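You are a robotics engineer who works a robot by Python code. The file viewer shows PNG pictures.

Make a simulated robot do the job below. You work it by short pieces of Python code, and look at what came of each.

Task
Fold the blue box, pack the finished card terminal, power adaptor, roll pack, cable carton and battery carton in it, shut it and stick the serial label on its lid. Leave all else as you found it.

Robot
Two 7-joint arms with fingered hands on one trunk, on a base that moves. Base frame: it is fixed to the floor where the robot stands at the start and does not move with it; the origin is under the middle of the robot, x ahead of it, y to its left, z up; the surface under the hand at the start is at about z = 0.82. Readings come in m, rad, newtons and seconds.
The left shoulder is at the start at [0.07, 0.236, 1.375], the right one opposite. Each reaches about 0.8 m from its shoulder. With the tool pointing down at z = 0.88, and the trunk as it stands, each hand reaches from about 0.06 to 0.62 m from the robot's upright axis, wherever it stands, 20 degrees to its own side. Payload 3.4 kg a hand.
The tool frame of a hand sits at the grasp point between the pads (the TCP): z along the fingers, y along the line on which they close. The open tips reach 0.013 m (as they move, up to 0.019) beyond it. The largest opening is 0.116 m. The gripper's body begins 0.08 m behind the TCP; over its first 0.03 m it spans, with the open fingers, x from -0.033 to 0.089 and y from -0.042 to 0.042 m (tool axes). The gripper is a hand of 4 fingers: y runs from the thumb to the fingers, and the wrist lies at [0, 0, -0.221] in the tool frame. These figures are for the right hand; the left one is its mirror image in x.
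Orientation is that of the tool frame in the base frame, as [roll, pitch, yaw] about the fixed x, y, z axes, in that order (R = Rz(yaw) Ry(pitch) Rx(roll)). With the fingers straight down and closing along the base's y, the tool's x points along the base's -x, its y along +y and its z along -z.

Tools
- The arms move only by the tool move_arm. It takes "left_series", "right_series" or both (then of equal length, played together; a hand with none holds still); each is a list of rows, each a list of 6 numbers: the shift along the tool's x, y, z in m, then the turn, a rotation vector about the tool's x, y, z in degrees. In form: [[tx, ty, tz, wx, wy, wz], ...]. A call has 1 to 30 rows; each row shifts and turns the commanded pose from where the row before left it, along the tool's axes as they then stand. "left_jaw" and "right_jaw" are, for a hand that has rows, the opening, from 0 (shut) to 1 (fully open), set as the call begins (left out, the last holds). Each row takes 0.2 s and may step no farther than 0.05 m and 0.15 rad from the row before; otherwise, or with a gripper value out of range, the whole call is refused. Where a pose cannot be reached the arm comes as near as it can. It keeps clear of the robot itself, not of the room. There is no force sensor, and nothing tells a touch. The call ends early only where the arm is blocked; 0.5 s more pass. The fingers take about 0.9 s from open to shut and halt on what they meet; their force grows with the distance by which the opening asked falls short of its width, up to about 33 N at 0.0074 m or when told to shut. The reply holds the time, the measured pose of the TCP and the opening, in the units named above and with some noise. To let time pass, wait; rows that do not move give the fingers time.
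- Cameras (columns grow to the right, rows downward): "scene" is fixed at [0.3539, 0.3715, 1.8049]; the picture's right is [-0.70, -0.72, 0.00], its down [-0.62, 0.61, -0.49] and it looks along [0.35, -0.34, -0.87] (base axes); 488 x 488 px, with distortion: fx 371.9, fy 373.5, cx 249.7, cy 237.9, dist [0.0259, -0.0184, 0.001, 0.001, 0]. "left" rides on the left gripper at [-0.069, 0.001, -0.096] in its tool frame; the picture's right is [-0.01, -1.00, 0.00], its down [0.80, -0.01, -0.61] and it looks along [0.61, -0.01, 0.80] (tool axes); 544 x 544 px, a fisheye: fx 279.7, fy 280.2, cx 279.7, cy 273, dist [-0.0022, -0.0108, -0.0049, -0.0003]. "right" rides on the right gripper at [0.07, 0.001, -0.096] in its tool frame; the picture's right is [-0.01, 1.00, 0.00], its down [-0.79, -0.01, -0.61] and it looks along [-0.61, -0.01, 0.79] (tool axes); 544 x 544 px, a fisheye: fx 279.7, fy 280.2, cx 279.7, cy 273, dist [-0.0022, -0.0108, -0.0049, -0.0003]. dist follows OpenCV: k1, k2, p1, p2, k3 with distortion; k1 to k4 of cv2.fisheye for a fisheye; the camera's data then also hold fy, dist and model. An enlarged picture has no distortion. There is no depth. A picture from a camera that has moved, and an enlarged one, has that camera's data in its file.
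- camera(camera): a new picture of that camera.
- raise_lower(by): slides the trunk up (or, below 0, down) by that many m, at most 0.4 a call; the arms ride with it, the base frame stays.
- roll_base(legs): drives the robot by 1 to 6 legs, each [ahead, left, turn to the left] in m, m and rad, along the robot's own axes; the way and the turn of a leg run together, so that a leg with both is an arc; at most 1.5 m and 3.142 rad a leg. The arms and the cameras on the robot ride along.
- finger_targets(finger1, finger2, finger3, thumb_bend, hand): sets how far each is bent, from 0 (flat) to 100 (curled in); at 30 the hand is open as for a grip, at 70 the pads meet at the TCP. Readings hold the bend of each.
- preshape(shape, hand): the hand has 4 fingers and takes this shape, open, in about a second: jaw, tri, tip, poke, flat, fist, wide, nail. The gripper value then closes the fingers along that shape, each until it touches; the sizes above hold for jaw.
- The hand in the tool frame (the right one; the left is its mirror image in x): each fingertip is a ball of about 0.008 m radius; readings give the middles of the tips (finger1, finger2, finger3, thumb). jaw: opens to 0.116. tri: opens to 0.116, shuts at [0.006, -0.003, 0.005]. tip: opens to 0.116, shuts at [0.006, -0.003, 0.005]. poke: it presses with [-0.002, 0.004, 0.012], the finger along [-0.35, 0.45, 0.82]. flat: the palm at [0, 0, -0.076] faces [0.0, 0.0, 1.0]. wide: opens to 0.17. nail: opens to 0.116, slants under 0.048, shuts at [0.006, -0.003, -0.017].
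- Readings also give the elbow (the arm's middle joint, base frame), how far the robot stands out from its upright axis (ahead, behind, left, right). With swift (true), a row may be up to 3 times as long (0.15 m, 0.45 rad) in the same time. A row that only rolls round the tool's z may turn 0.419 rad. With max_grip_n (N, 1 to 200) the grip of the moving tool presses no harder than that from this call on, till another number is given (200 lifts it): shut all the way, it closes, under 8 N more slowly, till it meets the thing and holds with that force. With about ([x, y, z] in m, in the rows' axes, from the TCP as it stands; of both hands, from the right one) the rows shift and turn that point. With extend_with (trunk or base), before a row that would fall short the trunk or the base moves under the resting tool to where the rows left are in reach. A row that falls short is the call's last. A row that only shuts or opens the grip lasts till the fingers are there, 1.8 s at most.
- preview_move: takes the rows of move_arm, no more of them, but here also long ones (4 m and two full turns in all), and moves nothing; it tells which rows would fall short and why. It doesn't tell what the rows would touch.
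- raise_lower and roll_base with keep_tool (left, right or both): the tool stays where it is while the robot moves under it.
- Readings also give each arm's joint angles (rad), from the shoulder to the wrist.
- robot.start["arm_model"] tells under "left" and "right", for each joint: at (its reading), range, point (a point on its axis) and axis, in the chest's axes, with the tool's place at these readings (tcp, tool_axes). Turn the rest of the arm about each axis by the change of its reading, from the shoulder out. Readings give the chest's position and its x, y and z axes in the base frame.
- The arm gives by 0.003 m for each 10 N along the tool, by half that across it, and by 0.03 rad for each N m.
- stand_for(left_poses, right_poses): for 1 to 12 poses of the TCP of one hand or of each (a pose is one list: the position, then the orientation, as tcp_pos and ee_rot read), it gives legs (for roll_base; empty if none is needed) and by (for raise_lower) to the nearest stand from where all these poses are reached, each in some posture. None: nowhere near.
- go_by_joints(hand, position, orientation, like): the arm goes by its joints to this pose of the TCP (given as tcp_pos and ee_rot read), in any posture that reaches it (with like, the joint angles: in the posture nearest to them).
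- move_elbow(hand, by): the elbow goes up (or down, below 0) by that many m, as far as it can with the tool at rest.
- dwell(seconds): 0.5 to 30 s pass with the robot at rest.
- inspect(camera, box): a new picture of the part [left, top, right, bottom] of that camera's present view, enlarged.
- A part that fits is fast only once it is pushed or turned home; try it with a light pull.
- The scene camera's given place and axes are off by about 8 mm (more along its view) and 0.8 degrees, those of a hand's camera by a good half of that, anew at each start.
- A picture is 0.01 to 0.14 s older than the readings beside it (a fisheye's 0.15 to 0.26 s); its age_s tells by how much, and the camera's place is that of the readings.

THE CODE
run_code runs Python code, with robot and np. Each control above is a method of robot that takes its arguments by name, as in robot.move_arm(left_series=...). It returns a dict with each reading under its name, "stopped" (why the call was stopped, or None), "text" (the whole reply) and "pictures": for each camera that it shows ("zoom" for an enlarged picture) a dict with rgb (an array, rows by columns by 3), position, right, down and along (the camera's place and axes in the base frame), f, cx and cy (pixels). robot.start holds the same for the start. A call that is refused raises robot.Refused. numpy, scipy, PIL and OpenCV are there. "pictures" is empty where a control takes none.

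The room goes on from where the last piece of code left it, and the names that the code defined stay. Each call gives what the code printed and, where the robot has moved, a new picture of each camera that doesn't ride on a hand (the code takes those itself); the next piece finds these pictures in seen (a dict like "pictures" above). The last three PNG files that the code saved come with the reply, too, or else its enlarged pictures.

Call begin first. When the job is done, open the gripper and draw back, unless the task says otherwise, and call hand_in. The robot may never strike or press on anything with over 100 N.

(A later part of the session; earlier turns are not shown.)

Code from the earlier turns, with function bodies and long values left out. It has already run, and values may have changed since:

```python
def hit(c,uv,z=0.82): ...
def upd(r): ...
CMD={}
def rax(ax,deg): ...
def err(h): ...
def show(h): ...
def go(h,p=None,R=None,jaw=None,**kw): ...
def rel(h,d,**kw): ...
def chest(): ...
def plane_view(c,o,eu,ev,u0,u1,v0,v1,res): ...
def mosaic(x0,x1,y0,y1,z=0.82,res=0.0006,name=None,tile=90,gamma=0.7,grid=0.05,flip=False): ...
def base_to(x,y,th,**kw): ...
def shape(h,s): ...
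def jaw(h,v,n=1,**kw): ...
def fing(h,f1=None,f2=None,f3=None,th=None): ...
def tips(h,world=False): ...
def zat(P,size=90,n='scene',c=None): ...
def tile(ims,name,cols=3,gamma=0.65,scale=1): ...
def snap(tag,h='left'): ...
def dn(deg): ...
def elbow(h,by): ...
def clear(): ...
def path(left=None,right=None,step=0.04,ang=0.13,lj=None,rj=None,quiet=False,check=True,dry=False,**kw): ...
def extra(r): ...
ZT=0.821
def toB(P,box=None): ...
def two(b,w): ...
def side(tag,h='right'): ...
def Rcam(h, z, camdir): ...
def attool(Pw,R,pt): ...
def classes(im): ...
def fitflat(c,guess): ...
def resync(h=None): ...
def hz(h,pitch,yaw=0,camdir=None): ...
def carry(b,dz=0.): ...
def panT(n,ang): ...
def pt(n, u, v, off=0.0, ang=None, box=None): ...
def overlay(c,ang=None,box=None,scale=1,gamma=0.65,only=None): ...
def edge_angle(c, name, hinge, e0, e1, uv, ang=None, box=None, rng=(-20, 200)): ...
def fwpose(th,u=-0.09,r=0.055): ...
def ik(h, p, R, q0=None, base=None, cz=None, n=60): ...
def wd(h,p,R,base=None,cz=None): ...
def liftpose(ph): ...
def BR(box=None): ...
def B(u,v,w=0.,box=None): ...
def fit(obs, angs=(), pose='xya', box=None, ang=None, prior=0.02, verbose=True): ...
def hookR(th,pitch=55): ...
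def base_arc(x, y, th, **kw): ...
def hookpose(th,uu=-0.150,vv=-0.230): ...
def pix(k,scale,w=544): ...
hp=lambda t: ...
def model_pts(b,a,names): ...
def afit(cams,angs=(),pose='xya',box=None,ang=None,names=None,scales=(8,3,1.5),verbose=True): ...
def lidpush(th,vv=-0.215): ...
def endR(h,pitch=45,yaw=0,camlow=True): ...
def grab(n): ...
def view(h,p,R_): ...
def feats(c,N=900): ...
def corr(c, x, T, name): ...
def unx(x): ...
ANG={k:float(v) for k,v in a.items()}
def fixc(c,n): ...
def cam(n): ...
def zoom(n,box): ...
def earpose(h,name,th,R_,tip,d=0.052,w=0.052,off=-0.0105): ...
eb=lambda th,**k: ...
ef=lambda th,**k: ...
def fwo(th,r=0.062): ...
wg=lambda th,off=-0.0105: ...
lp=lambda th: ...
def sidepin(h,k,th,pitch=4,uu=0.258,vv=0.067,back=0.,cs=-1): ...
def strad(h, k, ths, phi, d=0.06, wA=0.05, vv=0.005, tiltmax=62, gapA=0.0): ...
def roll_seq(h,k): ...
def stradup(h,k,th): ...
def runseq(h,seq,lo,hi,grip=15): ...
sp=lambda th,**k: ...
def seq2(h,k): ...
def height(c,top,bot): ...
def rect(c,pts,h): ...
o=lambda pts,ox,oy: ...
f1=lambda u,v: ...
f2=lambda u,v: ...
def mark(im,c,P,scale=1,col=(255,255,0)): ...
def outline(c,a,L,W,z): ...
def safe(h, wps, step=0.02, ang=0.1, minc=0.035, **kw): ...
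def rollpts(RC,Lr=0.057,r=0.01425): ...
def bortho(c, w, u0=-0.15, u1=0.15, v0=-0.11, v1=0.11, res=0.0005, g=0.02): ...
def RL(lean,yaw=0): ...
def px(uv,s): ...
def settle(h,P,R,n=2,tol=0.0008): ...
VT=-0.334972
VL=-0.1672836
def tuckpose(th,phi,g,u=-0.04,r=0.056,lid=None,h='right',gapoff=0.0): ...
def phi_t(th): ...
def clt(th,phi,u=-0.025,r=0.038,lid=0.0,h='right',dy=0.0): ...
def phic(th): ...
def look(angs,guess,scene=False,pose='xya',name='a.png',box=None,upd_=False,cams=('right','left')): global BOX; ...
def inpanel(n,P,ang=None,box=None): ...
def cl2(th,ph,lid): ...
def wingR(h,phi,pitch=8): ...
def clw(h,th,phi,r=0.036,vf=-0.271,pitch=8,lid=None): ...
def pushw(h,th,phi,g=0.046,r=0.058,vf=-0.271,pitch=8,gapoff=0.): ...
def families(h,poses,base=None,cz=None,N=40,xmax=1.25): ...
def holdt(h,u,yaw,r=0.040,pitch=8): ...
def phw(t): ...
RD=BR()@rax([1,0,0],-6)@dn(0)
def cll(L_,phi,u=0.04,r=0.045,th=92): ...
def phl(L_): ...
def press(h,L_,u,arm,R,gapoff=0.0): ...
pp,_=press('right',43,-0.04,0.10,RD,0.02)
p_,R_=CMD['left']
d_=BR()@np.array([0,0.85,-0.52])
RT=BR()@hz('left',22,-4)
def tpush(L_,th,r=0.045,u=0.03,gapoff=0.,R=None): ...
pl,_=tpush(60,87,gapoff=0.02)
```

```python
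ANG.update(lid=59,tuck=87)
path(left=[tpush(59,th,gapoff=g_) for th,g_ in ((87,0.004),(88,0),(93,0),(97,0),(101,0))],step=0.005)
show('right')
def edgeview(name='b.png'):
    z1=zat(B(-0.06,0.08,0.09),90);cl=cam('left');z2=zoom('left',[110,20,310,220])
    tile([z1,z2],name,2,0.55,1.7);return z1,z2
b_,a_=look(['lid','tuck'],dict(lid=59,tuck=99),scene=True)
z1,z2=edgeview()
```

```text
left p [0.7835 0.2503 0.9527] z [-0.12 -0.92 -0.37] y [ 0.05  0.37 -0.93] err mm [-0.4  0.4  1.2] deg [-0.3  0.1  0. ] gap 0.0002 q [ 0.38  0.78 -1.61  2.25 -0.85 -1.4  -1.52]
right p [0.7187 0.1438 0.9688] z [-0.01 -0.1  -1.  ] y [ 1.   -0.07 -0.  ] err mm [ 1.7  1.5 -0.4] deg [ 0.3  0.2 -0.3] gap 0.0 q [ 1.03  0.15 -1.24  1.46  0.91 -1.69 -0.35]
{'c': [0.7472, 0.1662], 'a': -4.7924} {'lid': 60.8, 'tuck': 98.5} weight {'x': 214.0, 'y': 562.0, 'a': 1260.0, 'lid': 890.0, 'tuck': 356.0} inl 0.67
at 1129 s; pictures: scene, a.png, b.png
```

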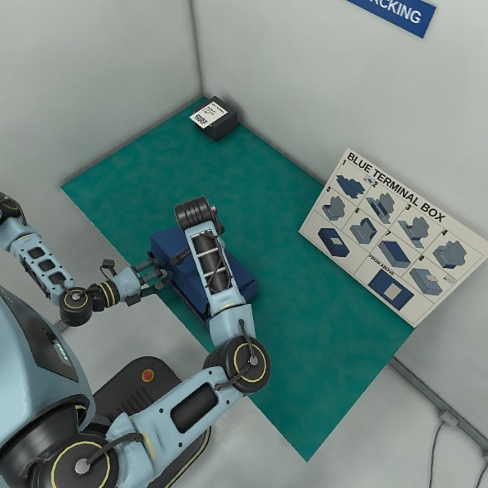

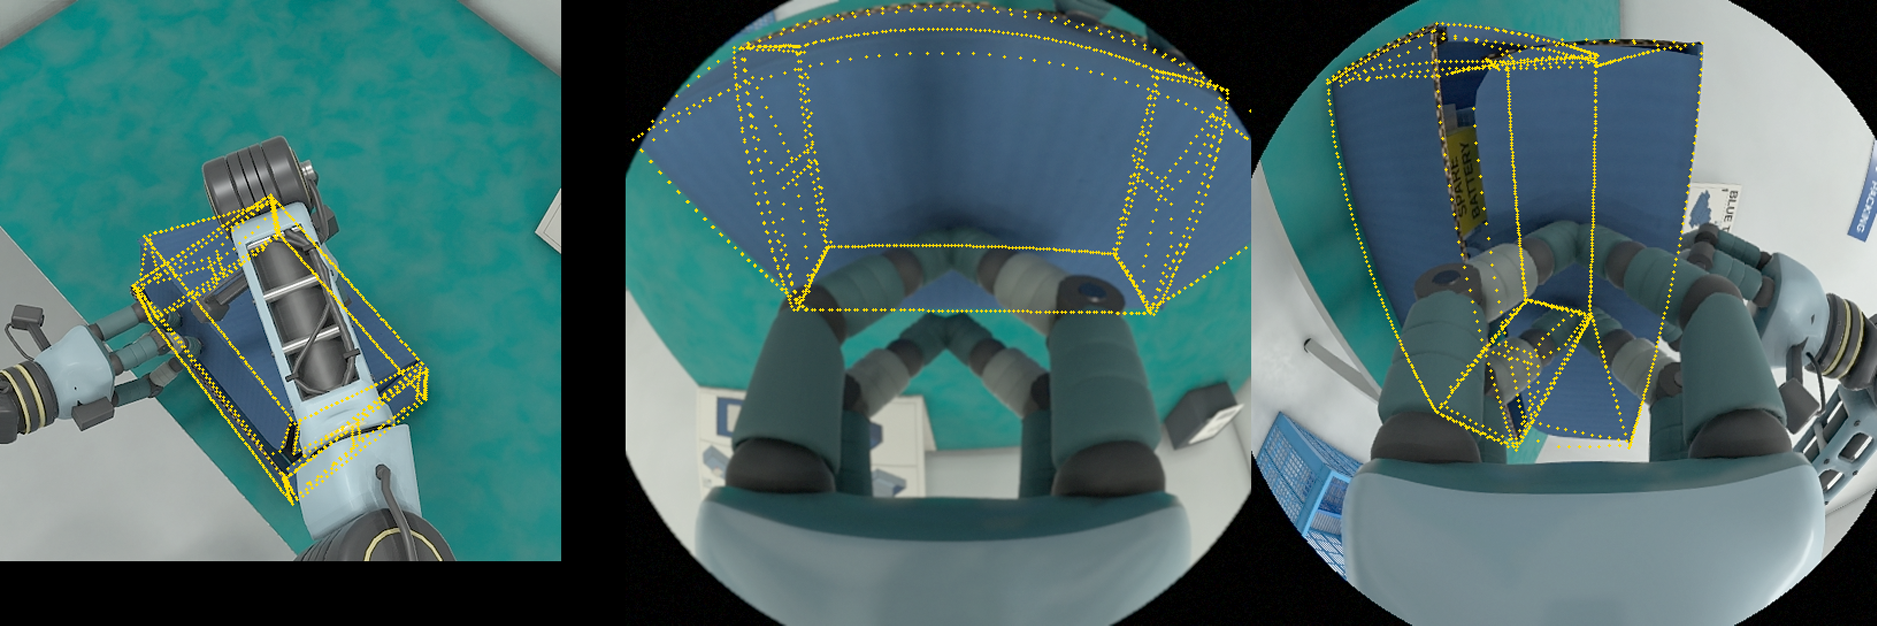

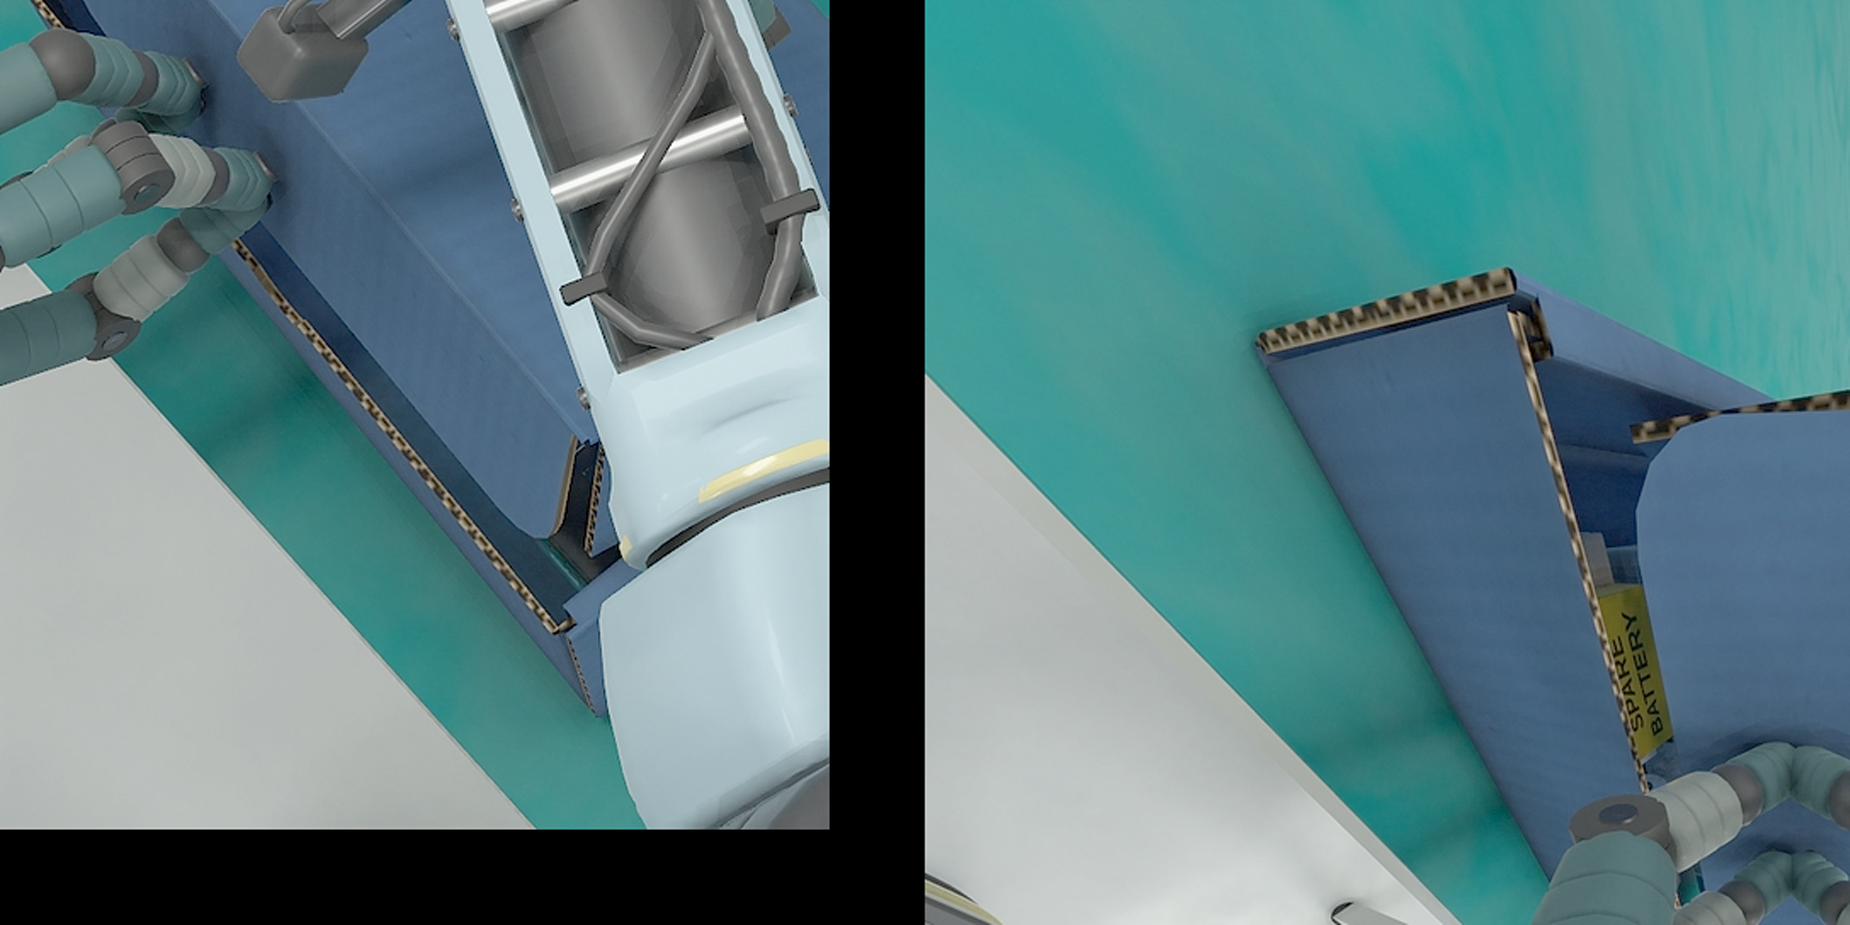

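```python
BOX=b_
for uv in [(240,245),(400,440),(555,628)]: print('wall',toB(hit(z1,px(uv,1.7),ZT+0.0797)))
for uv in [(270,232),(430,420),(515,520)]: print('tuck edge',[np.round(toB(hit(z1,px(uv,1.7),ZT+w)),4) for w in (0.09,0.10)])
for uv in [(300,130),(440,282),(585,437)]: print('tuck hinge',[np.round(toB(hit(z1,px(uv,1.7),ZT+w)),4) for w in (0.16,0.17)])
cl=cam('left')
b2,a2=afit([z1,z2,cl],['lid','tuck','fw','wingp'],'xya',ang=dict(ANG,lid=60,tuck=102))
tile([overlay(z1,a2,b2,gamma=0.55,scale=1.7),overlay(z2,a2,b2,gamma=0.55,scale=1.7)],'a.png',2,1)
```

```text
wall [0.0194 0.0883 0.0797]
wall [-0.0581  0.0864  0.0797]
wall [-0.1288  0.0845  0.0797]
tuck edge [array([0.0124, 0.0804, 0.09  ]), array([0.0077, 0.0814, 0.1   ])]
tuck edge [array([-0.0626,  0.0776,  0.09  ]), array([-0.0665,  0.0787,  0.1   ])]
tuck edge [array([-0.1008,  0.0762,  0.09  ]), array([-0.1043,  0.0773,  0.1   ])]
tuck hinge [array([-0.0011,  0.0649,  0.16  ]), array([-0.0061,  0.0662,  0.17  ])]
tuck hinge [array([-0.0605,  0.0612,  0.16  ]), array([-0.0647,  0.0625,  0.17  ])]
tuck hinge [array([-0.1186,  0.0571,  0.16  ]), array([-0.1222,  0.0585,  0.17  ])]
{'c': [0.7474, 0.1652], 'a': -5.0699} {'lid': 60.8, 'tuck': 102.7, 'fw': 90.2, 'wingp': 95.8} weight {'x': 2002.0, 'y': 860.0, 'a': 3593.0, 'lid': 796.0, 'tuck': 12.0, 'fw': 1375.0, 'wingp': 194.0} inl 0.71
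at 1129 s; pictures: a.png
```

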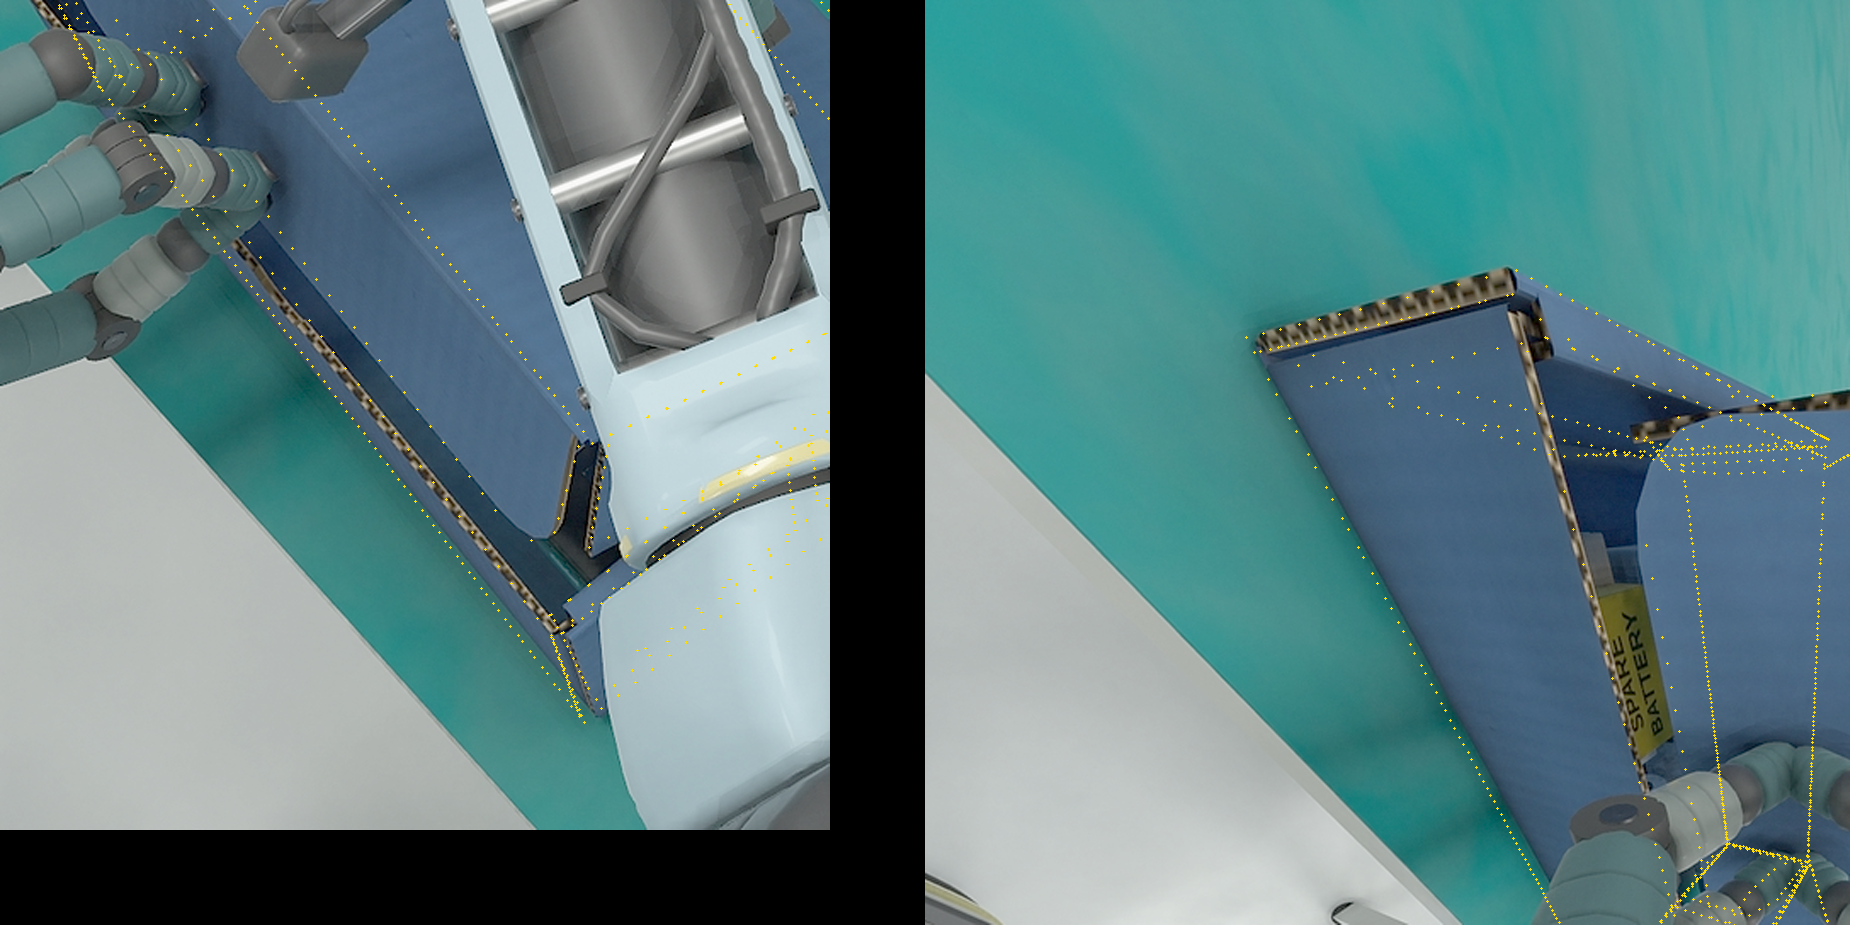

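```python
BOX=dict(c=np.array([0.7475,0.1662]),a=-4.2);ANG.update(lid=60.8,tuck=102.5)
def swing(h,deg,tp=(0,0,0.005)):
    p,R=CMD[h];H=pt('lid',0,VL,-0.001);ax=-BR()[:,0];T=p+R@np.array(tp)
    return p+(H+rax(ax,deg)@(T-H)-T),R
ev=BR()[:,1]
Wl=[(swing('left',d)[0]+ev*0.001*min(d,4)/4,RT) for d in (2,4,5.5,7)];Wr=[swing('right',d,(0.019,0,0.005)) for d in (2,4,5.5,7)]
print(toB(Wl[-1][0]),toB(Wr[-1][0]),toB(CMD['left'][0]),toB(CMD['right'][0]))
path(left=Wl,right=Wr,step=0.004)
b_,a_=look(['lid','tuck'],dict(lid=67.5,tuck=101),scene=True)
z1,z2=edgeview()
```

```text
[0.0302 0.0919 0.1095] [-0.0287 -0.0191  0.138 ] [0.0302 0.0861 0.1305] [-0.0287 -0.0261  0.1482]
left p [0.7855 0.2556 0.9306] z [-0.12 -0.92 -0.37] y [ 0.05  0.37 -0.93] err mm [ 1.2 -0.   0.1] deg [-0.3  0.1  0. ] gap 0.0002 q [ 0.35  0.76 -1.62  2.18 -0.9  -1.38 -1.47]
right p [0.7189 0.1498 0.9581] z [-0.01 -0.1  -1.  ] y [ 1.   -0.07 -0.  ] err mm [ 1.4  0.6 -0.9] deg [ 0.3  0.2 -0.3] gap 0.0 q [ 1.    0.16 -1.25  1.48  0.89 -1.68 -0.33]
{'c': [0.7489, 0.1669], 'a': -3.5142} {'lid': 67.1, 'tuck': 98.0} weight {'x': 228.0, 'y': 764.0, 'a': 1577.0, 'lid': 1136.0, 'tuck': 487.0} inl 0.80
at 1131 s; pictures: scene, a.png, b.png
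```

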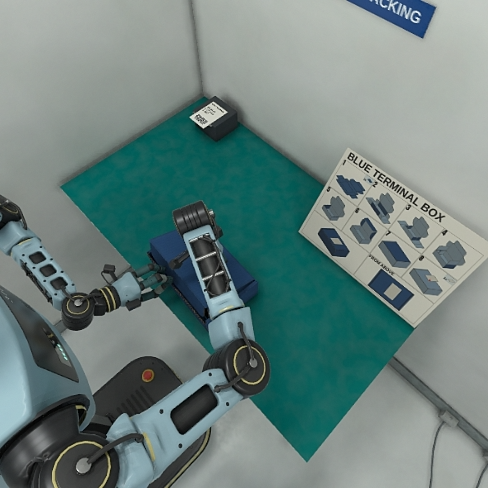

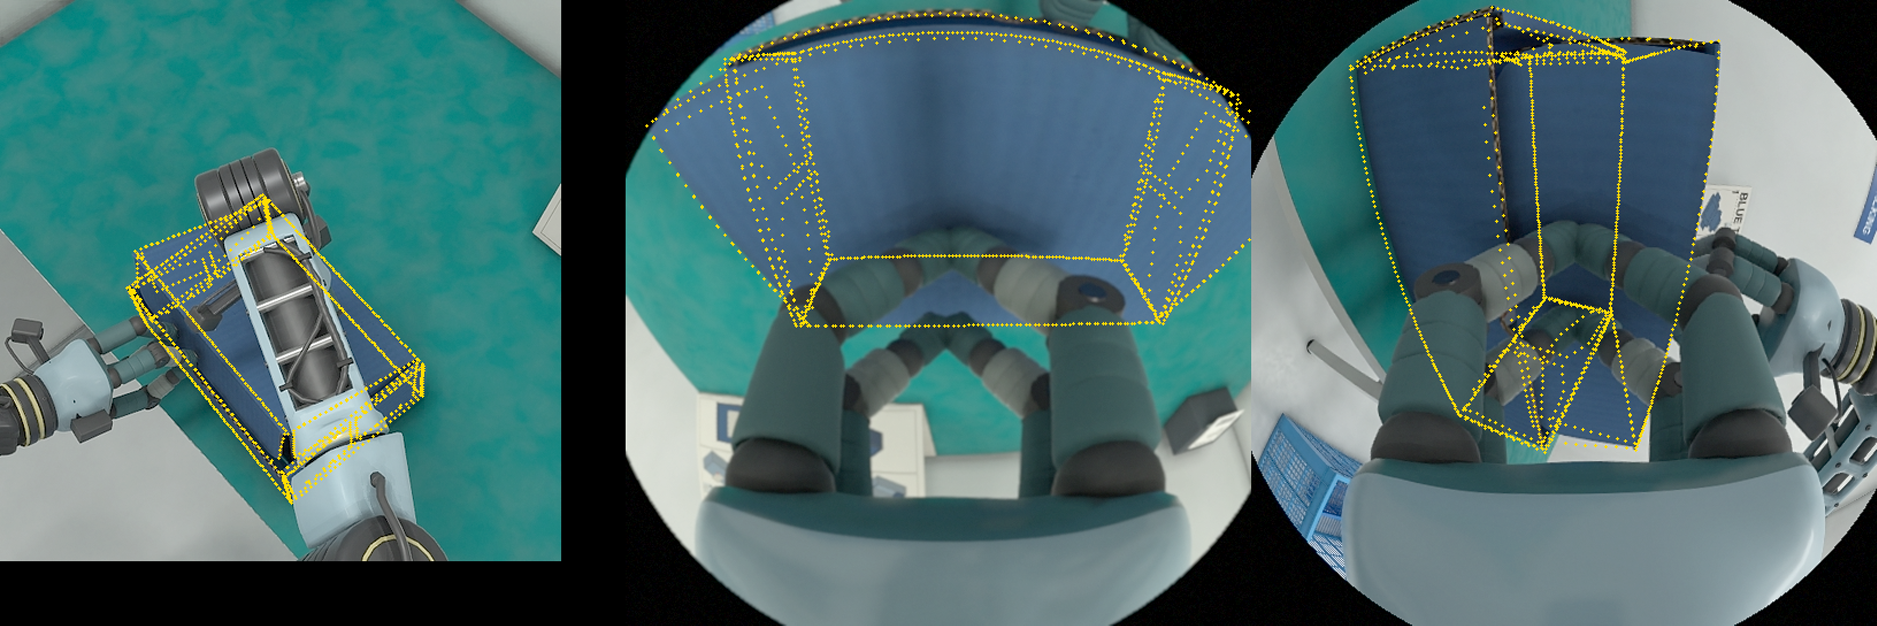

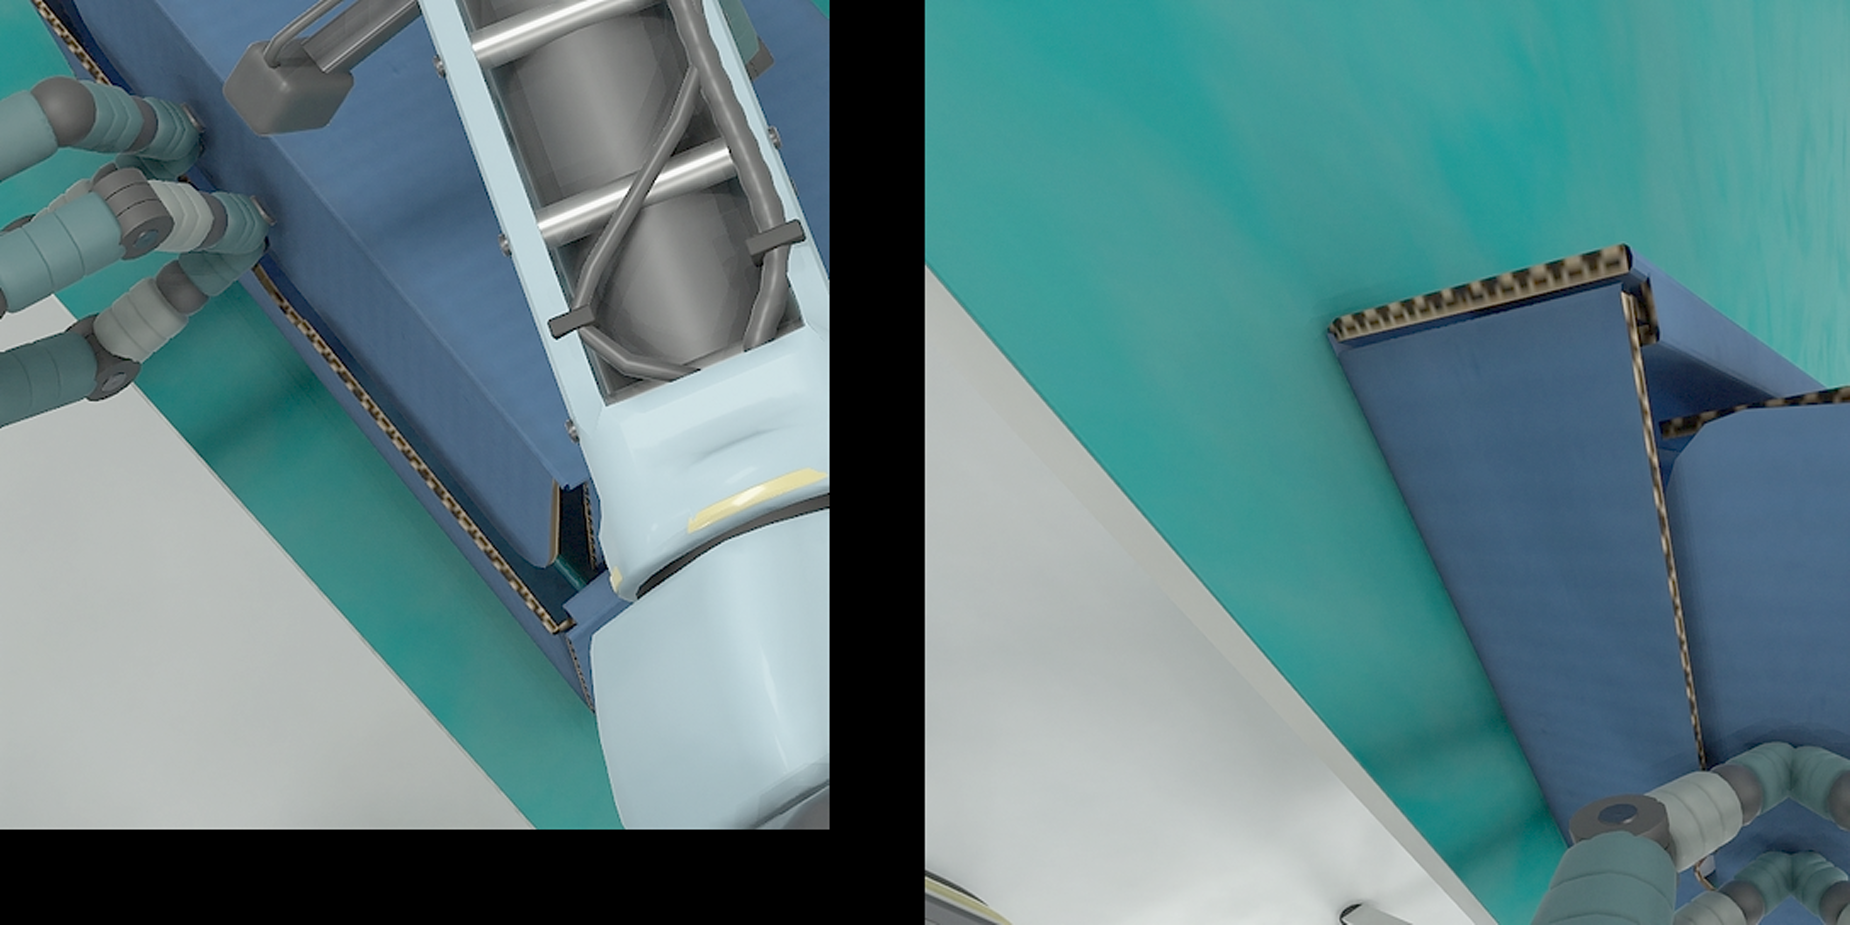

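```python
Wl=[(swing('left',d)[0]+ev*0.0003*d,RT) for d in (1.5,3)];Wr=[swing('right',d,(0.019,0,0.005)) for d in (1.5,3)]
path(left=Wl,right=Wr,step=0.004)
p_,R_=CMD['left'];path(left=[(p_+ev*0.008+[0,0,0.002],R_),(p_+ev*0.025+[0,0,0.012],R_)],step=0.004)
b1,a1=look(['lid','tuck'],dict(lid=70,tuck=96),scene=True,name='c.png')
path(right=[swing('right',d,(0.019,0,0.005)) for d in (3,6,9,11)],step=0.003)
b_,a_=look(['lid','tuck'],dict(lid=80,tuck=93),scene=True)
z1,z2=edgeview()
```

```text
left p [0.7861 0.2582 0.9214] z [-0.12 -0.92 -0.37] y [ 0.05  0.37 -0.93] err mm [1.6 0.4 0.1] deg [-0.1  0.1  0. ] gap 0.0002 q [ 0.34  0.76 -1.63  2.15 -0.91 -1.37 -1.45]
right p [0.7185 0.1536 0.9556] z [-0.01 -0.1  -1.  ] y [ 1.   -0.07 -0.  ] err mm [0.8 1.8 1.3] deg [ 0.3  0.2 -0.3] gap 0.0 q [ 1.    0.17 -1.25  1.49  0.89 -1.67 -0.33]
left p [0.7867 0.2826 0.9347] z [-0.12 -0.92 -0.37] y [ 0.05  0.37 -0.93] err mm [ 0.4 -0.1  1.4] deg [-0.2  0.1  0. ] gap 0.0002 q [ 0.3   0.78 -1.66  2.22 -0.97 -1.42 -1.47]
{'c': [0.7482, 0.1661], 'a': -3.5913} {'lid': 69.8, 'tuck': 96.9} weight {'x': 233.0, 'y': 813.0, 'a': 1522.0, 'lid': 1275.0, 'tuck': 672.0} inl 0.72
right p [0.7189 0.162  0.9343] z [-0.01 -0.1  -1.  ] y [ 1.   -0.06 -0.  ] err mm [ 0.7  2.9 -2. ] deg [ 0.4  0.2 -0.2] gap 0.0 q [ 0.96  0.17 -1.28  1.49  0.86 -1.64 -0.32]
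{'c': [0.75, 0.1678], 'a': -3.299} {'lid': 81.1, 'tuck': 96.1} weight {'x': 225.0, 'y': 894.0, 'a': 1501.0, 'lid': 353.0, 'tuck': 206.0} inl 0.68
at 1136 s; pictures: scene, c.png, a.png, b.png
```

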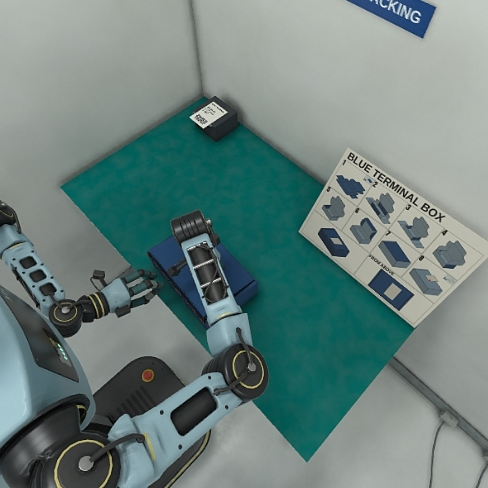

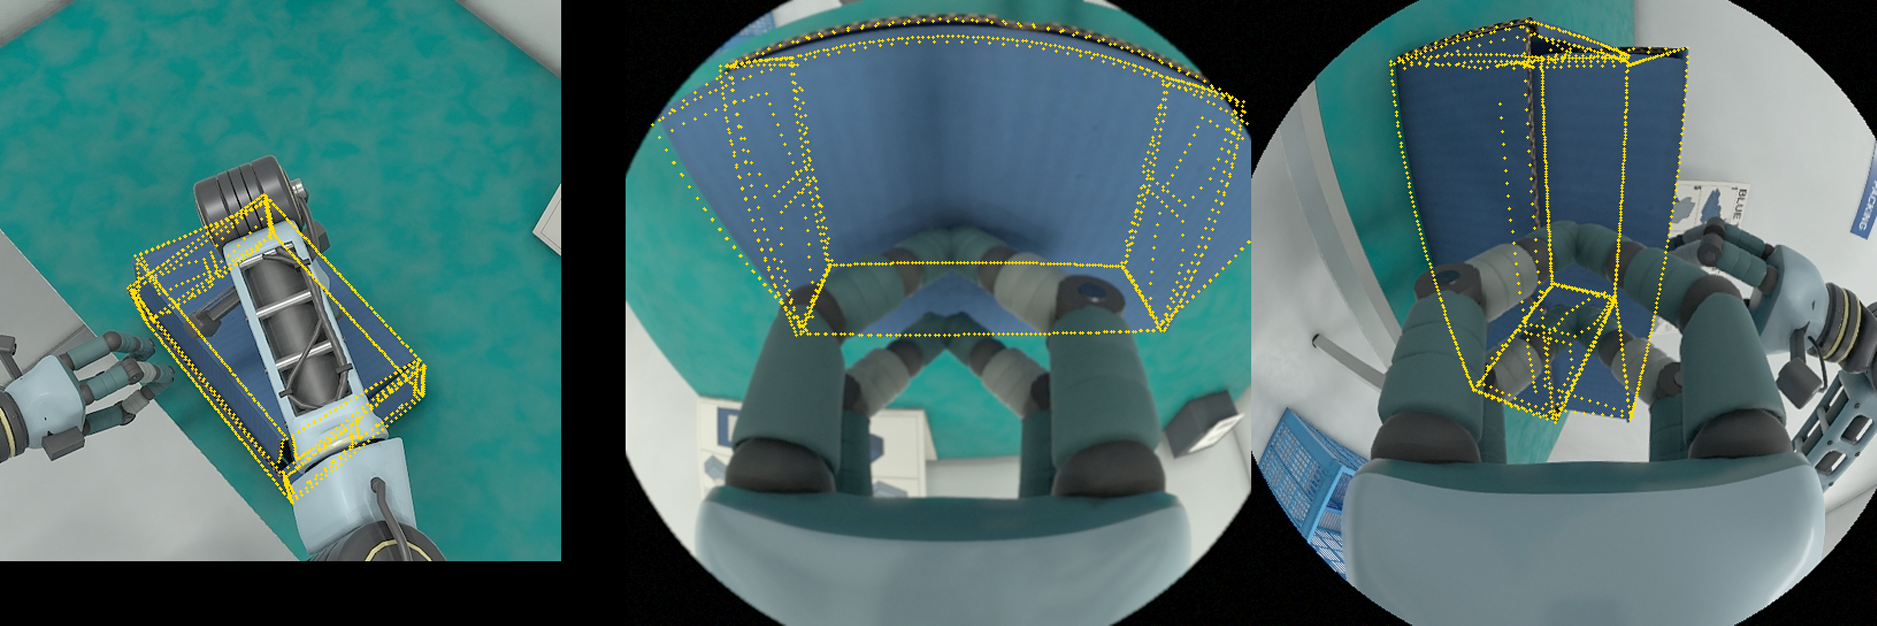

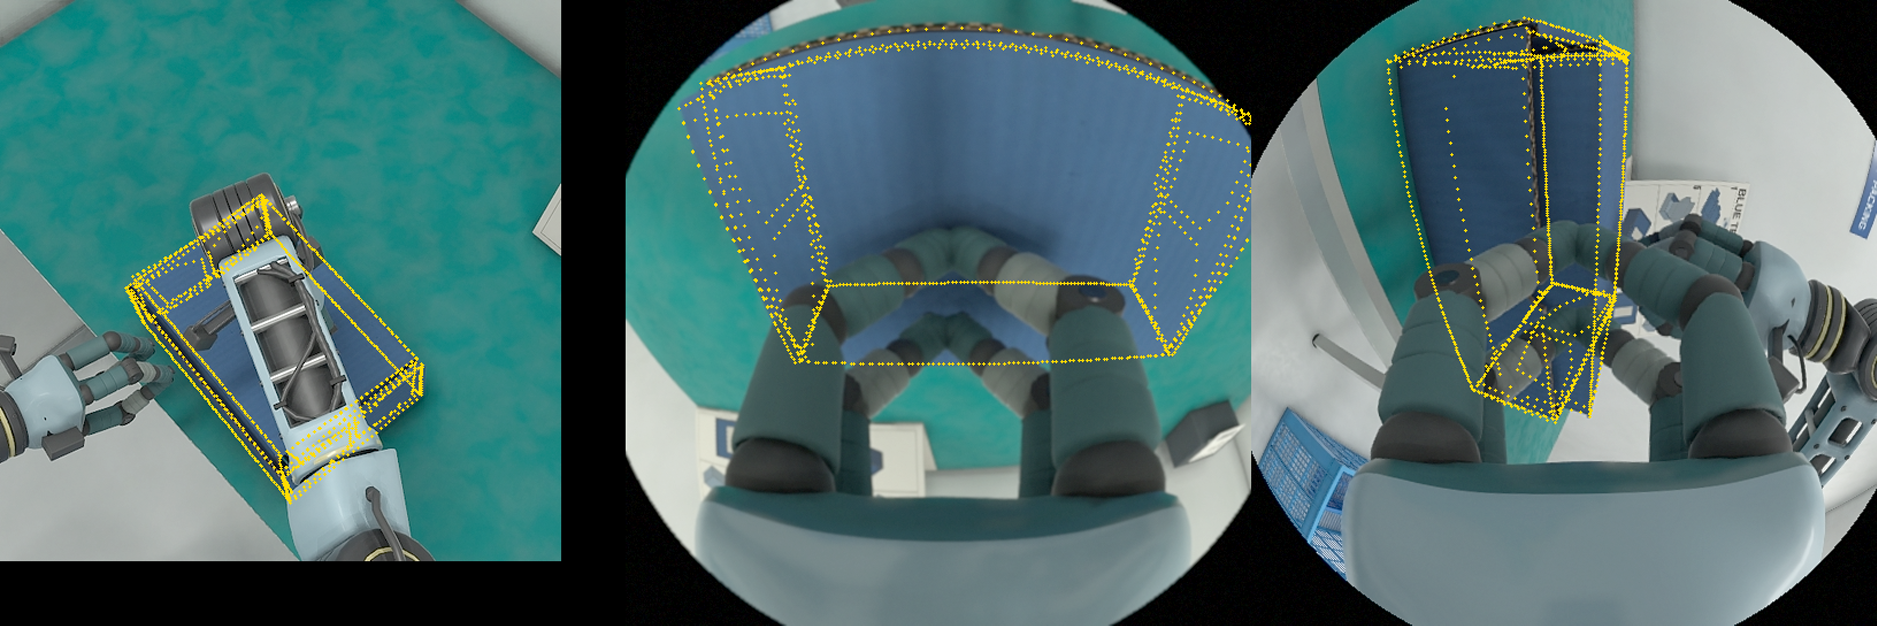

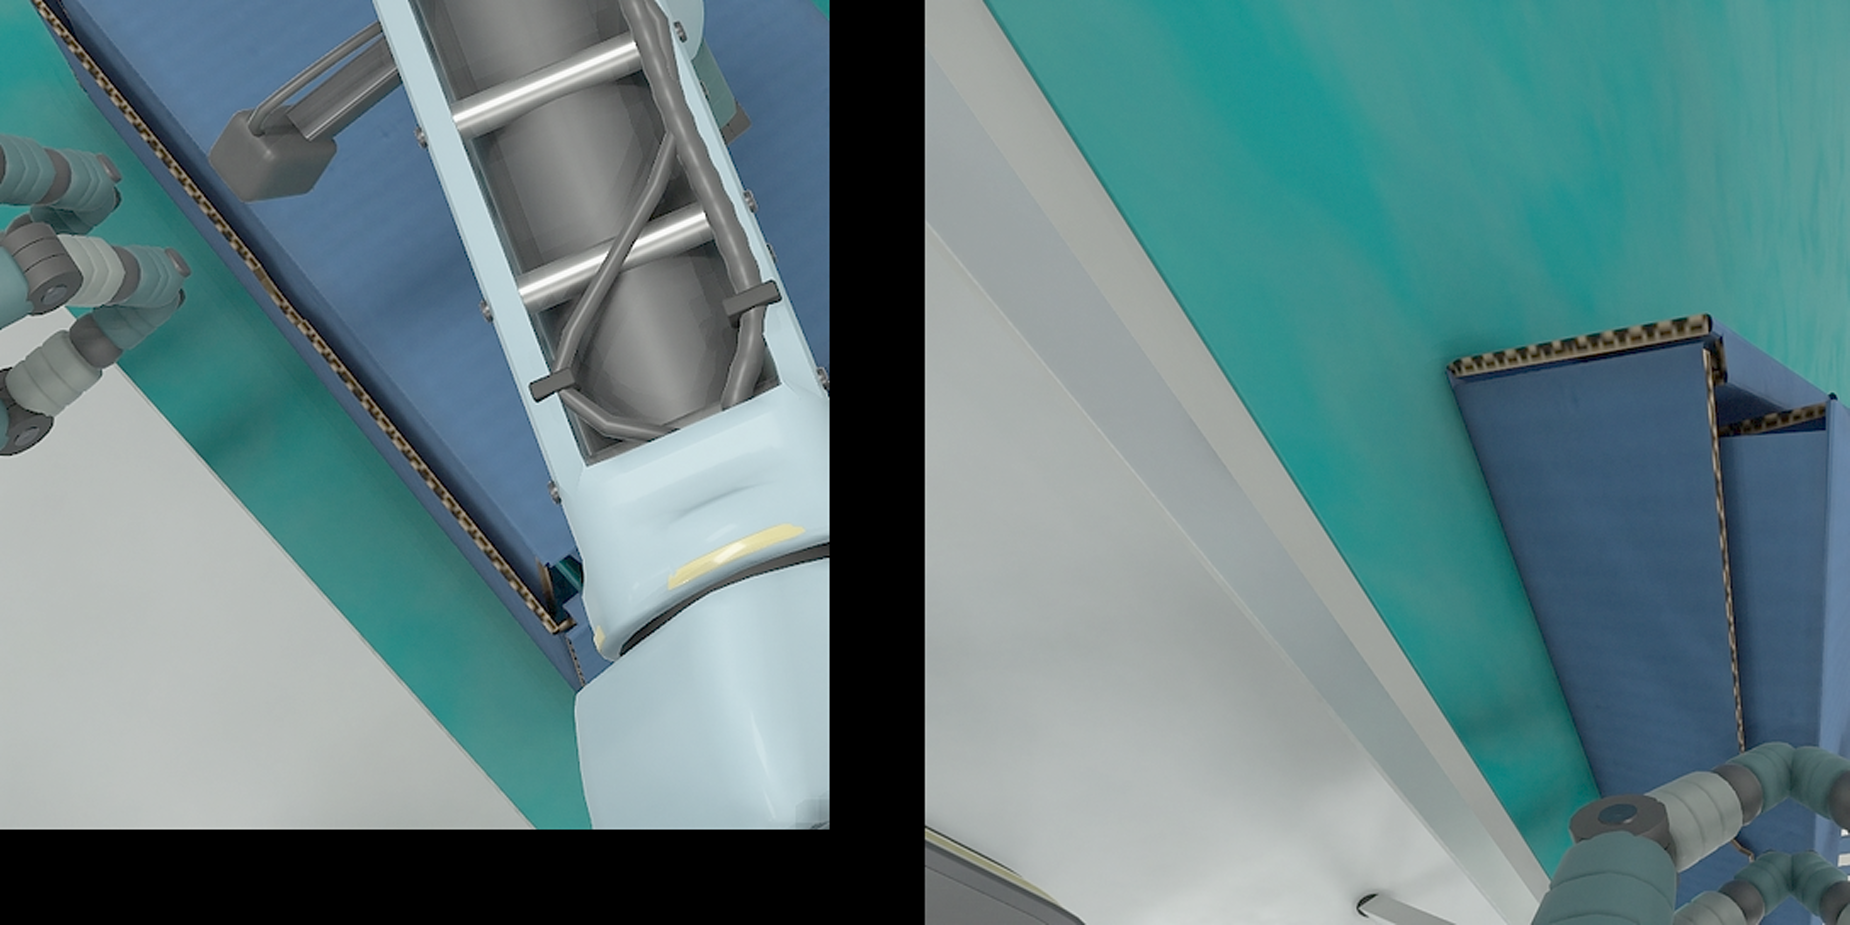

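```python
for d in (3,3,2,1.2):
    path(right=[swing('right',d,(0.019,0,0.005))],step=0.002)
    print(toB(tips('right',True))[:,2])
b_,a_=look(['lid'],dict(lid=90,tuck=93),scene=True)
z1,z2=edgeview()
```

```text
right p [0.7186 0.1613 0.9301] z [-0.01 -0.1  -1.  ] y [ 1.   -0.06 -0.  ] err mm [ 0.3  0.8 -1.1] deg [ 0.3  0.2 -0.1] gap 0.0 q [ 0.95  0.18 -1.28  1.49  0.85 -1.63 -0.32]
[0.1028 0.107  0.1071 0.1047]
right p [0.7179 0.1634 0.9258] z [-0.01 -0.1  -1.  ] y [ 1.   -0.06 -0.  ] err mm [-0.5  1.8 -0.2] deg [ 0.3  0.2 -0.1] gap 0.0 q [ 0.95  0.18 -1.29  1.49  0.85 -1.62 -0.32]
[0.0985 0.1027 0.1028 0.1004]
right p [0.7184 0.1642 0.9212] z [-0.01 -0.1  -1.  ] y [ 1.   -0.06 -0.  ] err mm [-0.1  2.  -1.3] deg [ 0.5  0.2 -0.2] gap 0.0 q [ 0.94  0.17 -1.29  1.48  0.84 -1.61 -0.32]
[0.094  0.098  0.0981 0.0958]
right p [0.7203 0.1631 0.9185] z [-0.01 -0.1  -1.  ] y [ 1.   -0.06 -0.  ] err mm [ 1.8  0.6 -1.9] deg [ 0.5  0.2 -0.2] gap 0.0 q [ 0.94  0.17 -1.3   1.47  0.84 -1.61 -0.32]
[0.0913 0.0953 0.0954 0.0931]
{'c': [0.75, 0.167], 'a': -3.4105} {'lid': 88.7} weight {'x': 219.0, 'y': 918.0, 'a': 1627.0, 'lid': 93.0} inl 0.64
at 1140 s; pictures: scene, a.png, b.png
```

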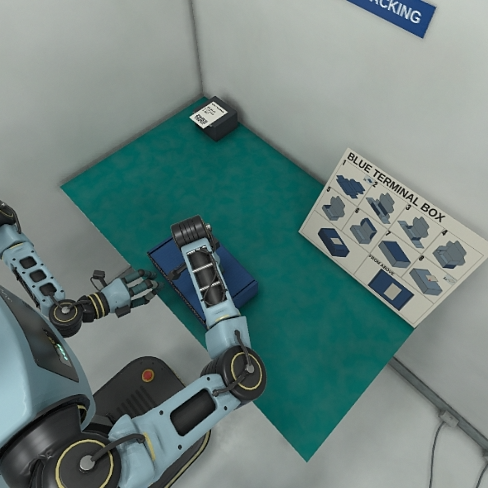

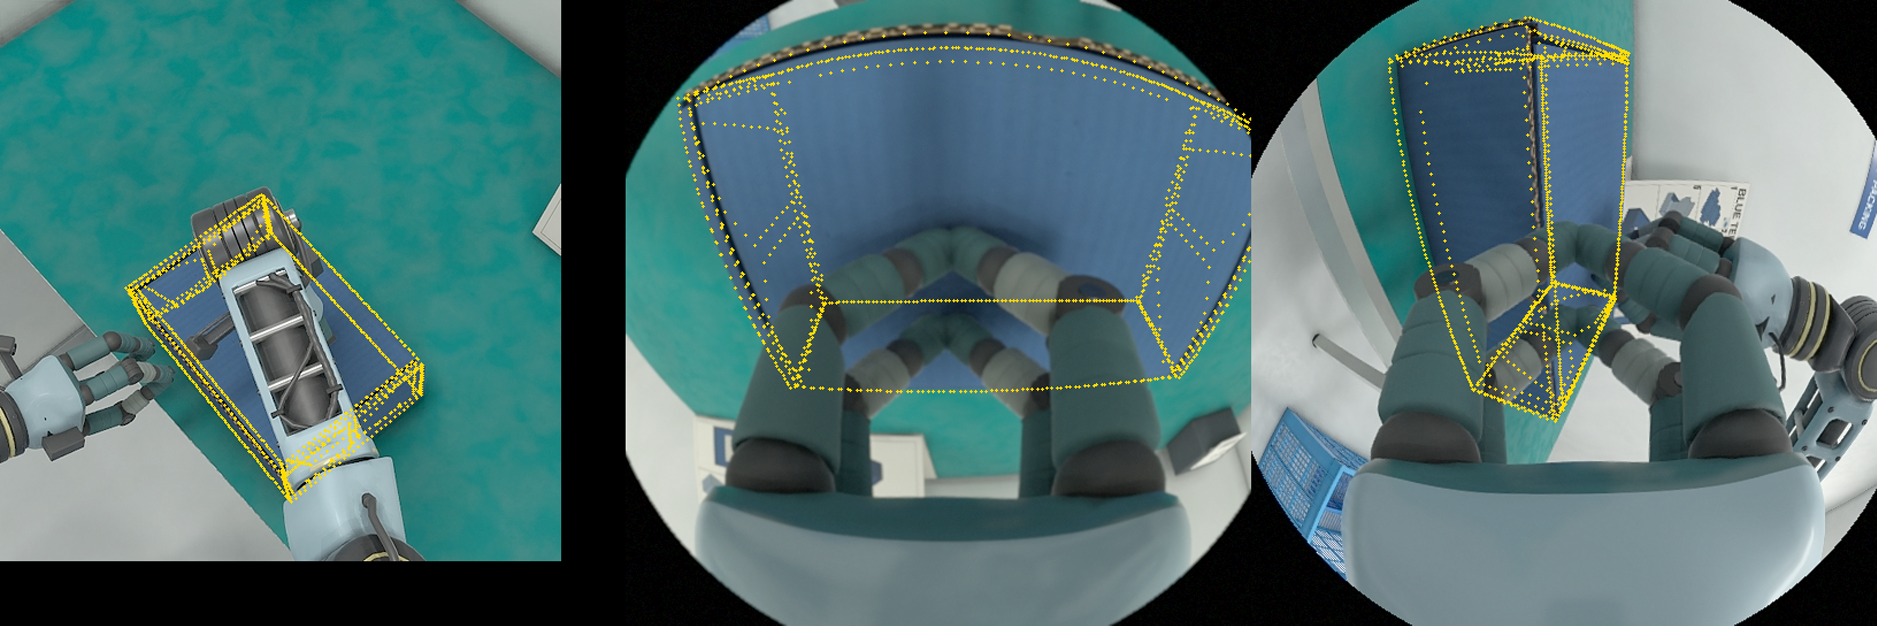

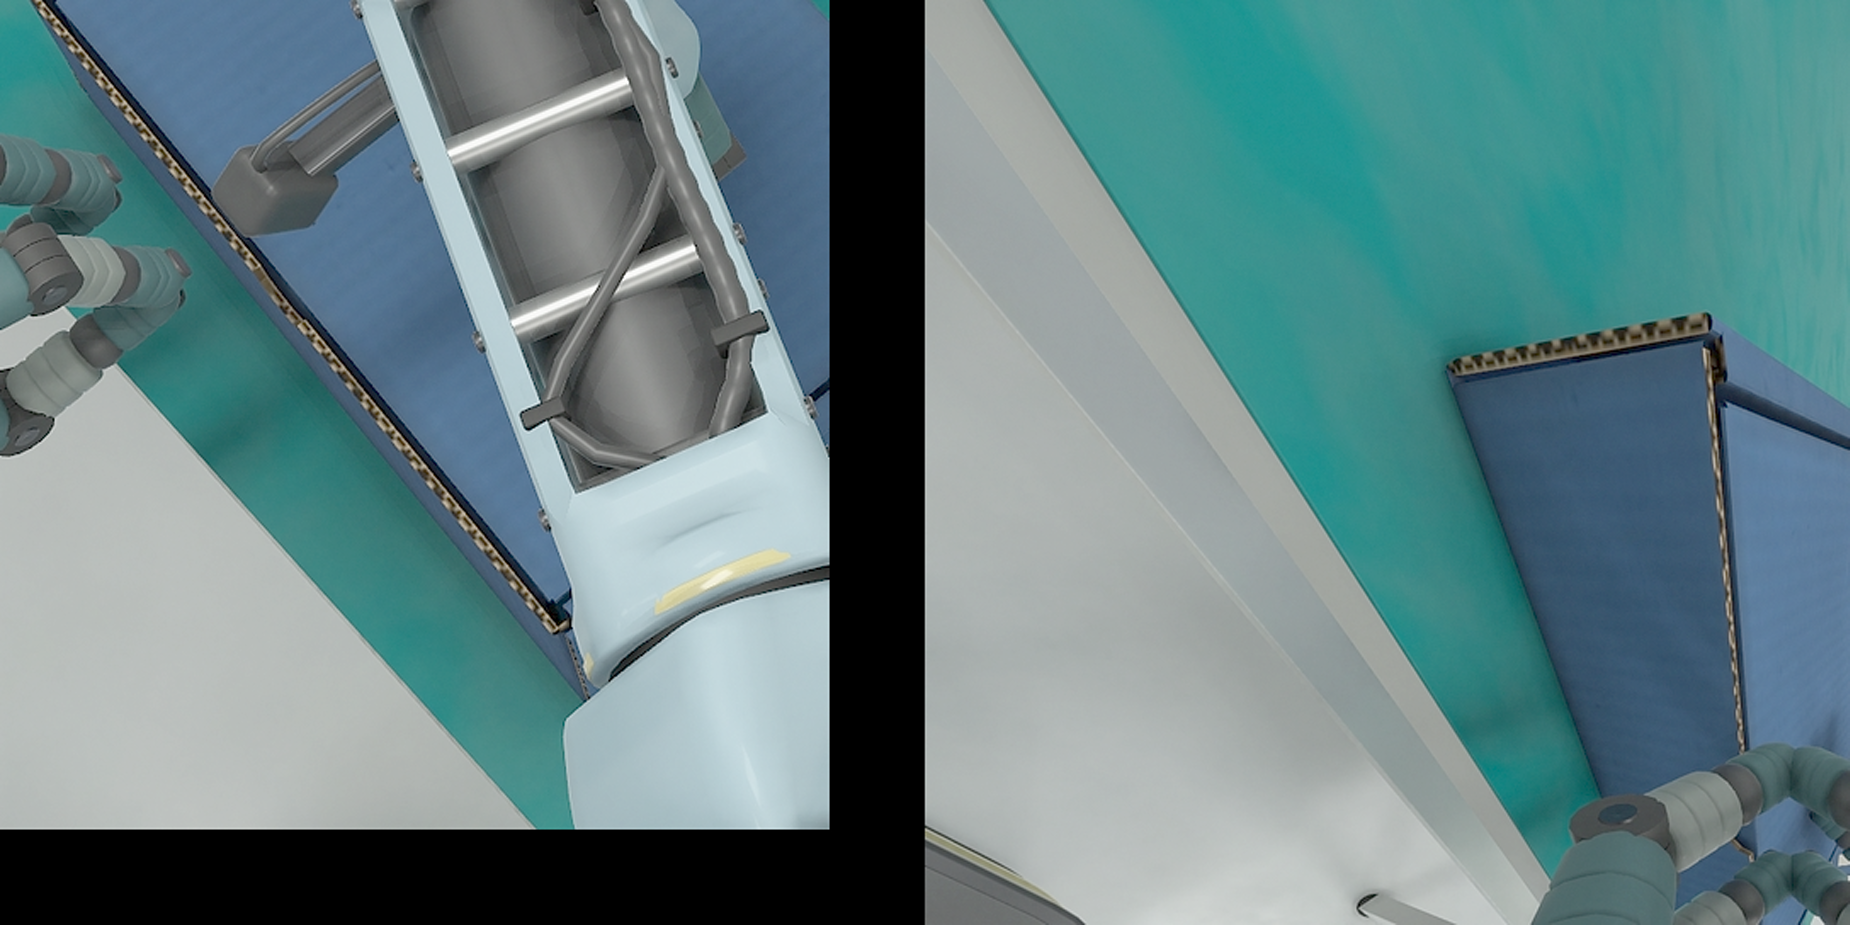

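```python
rel('right',[0,0,-0.0015],step=0.001);print(toB(tips('right',True))[:,2])
z2a=zoom('left',[200,10,340,150])
rel('right',[0,0,-0.0015],step=0.001);print(toB(tips('right',True))[:,2])
upd(robot.dwell(seconds=4));show('right')
z2b=zoom('left',[200,10,340,150])
rel('right',[0,0,0.012],step=0.002);z2c=zoom('left',[200,10,340,150])
rel('right',[0,0,0.03],step=0.005)
upd(robot.dwell(seconds=2))
z2d=zoom('left',[200,10,340,150])
tile([z2a,z2b,z2c,z2d],'b.png',4,0.6,0.9)
b_,a_=look(['lid'],dict(lid=88,tuck=93),scene=True)
```

```text
right p [0.7205 0.1633 0.9183] z [-0.01 -0.1  -1.  ] y [ 1.   -0.06 -0.  ] err mm [ 2.   0.8 -0.6] deg [ 0.5  0.2 -0.2] gap 0.0 q [ 0.94  0.17 -1.3   1.47  0.84 -1.61 -0.32]
[0.0911 0.0951 0.0952 0.0929]
right p [0.7186 0.1649 0.9166] z [-0.01 -0.1  -1.  ] y [ 1.   -0.06 -0.  ] err mm [ 0.1  2.4 -0.8] deg [ 0.5  0.2 -0.2] gap 0.0 q [ 0.93  0.17 -1.3   1.48  0.84 -1.6  -0.32]
[0.0894 0.0934 0.0935 0.0912]
right p [0.7184 0.165  0.9166] z [-0.01 -0.1  -1.  ] y [ 1.   -0.06 -0.  ] err mm [-0.1  2.5 -0.8] deg [ 0.5  0.2 -0.2] gap 0.0 q [ 0.93  0.17 -1.3   1.48  0.84 -1.6  -0.32]
right p [0.7178 0.1644 0.9279] z [-0.01 -0.1  -0.99] y [ 1.   -0.06 -0.  ] err mm [-0.7  1.9 -1.5] deg [ 0.2  0.1 -0.2] gap 0.0 q [ 0.95  0.18 -1.29  1.49  0.85 -1.63 -0.31]
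right p [0.7193 0.1647 0.9602] z [-0.01 -0.1  -0.99] y [ 1.   -0.06 -0.  ] err mm [0.8 2.2 0.8] deg [ 0.2  0.1 -0.2] gap 0.0 q [ 0.98  0.18 -1.25  1.55  0.88 -1.7  -0.3 ]
{'c': [0.7499, 0.1678], 'a': -3.3494} {'lid': 89.3} weight {'x': 191.0, 'y': 948.0, 'a': 1701.0, 'lid': 105.0} inl 0.64
at 1150 s; pictures: scene, b.png, a.png
```

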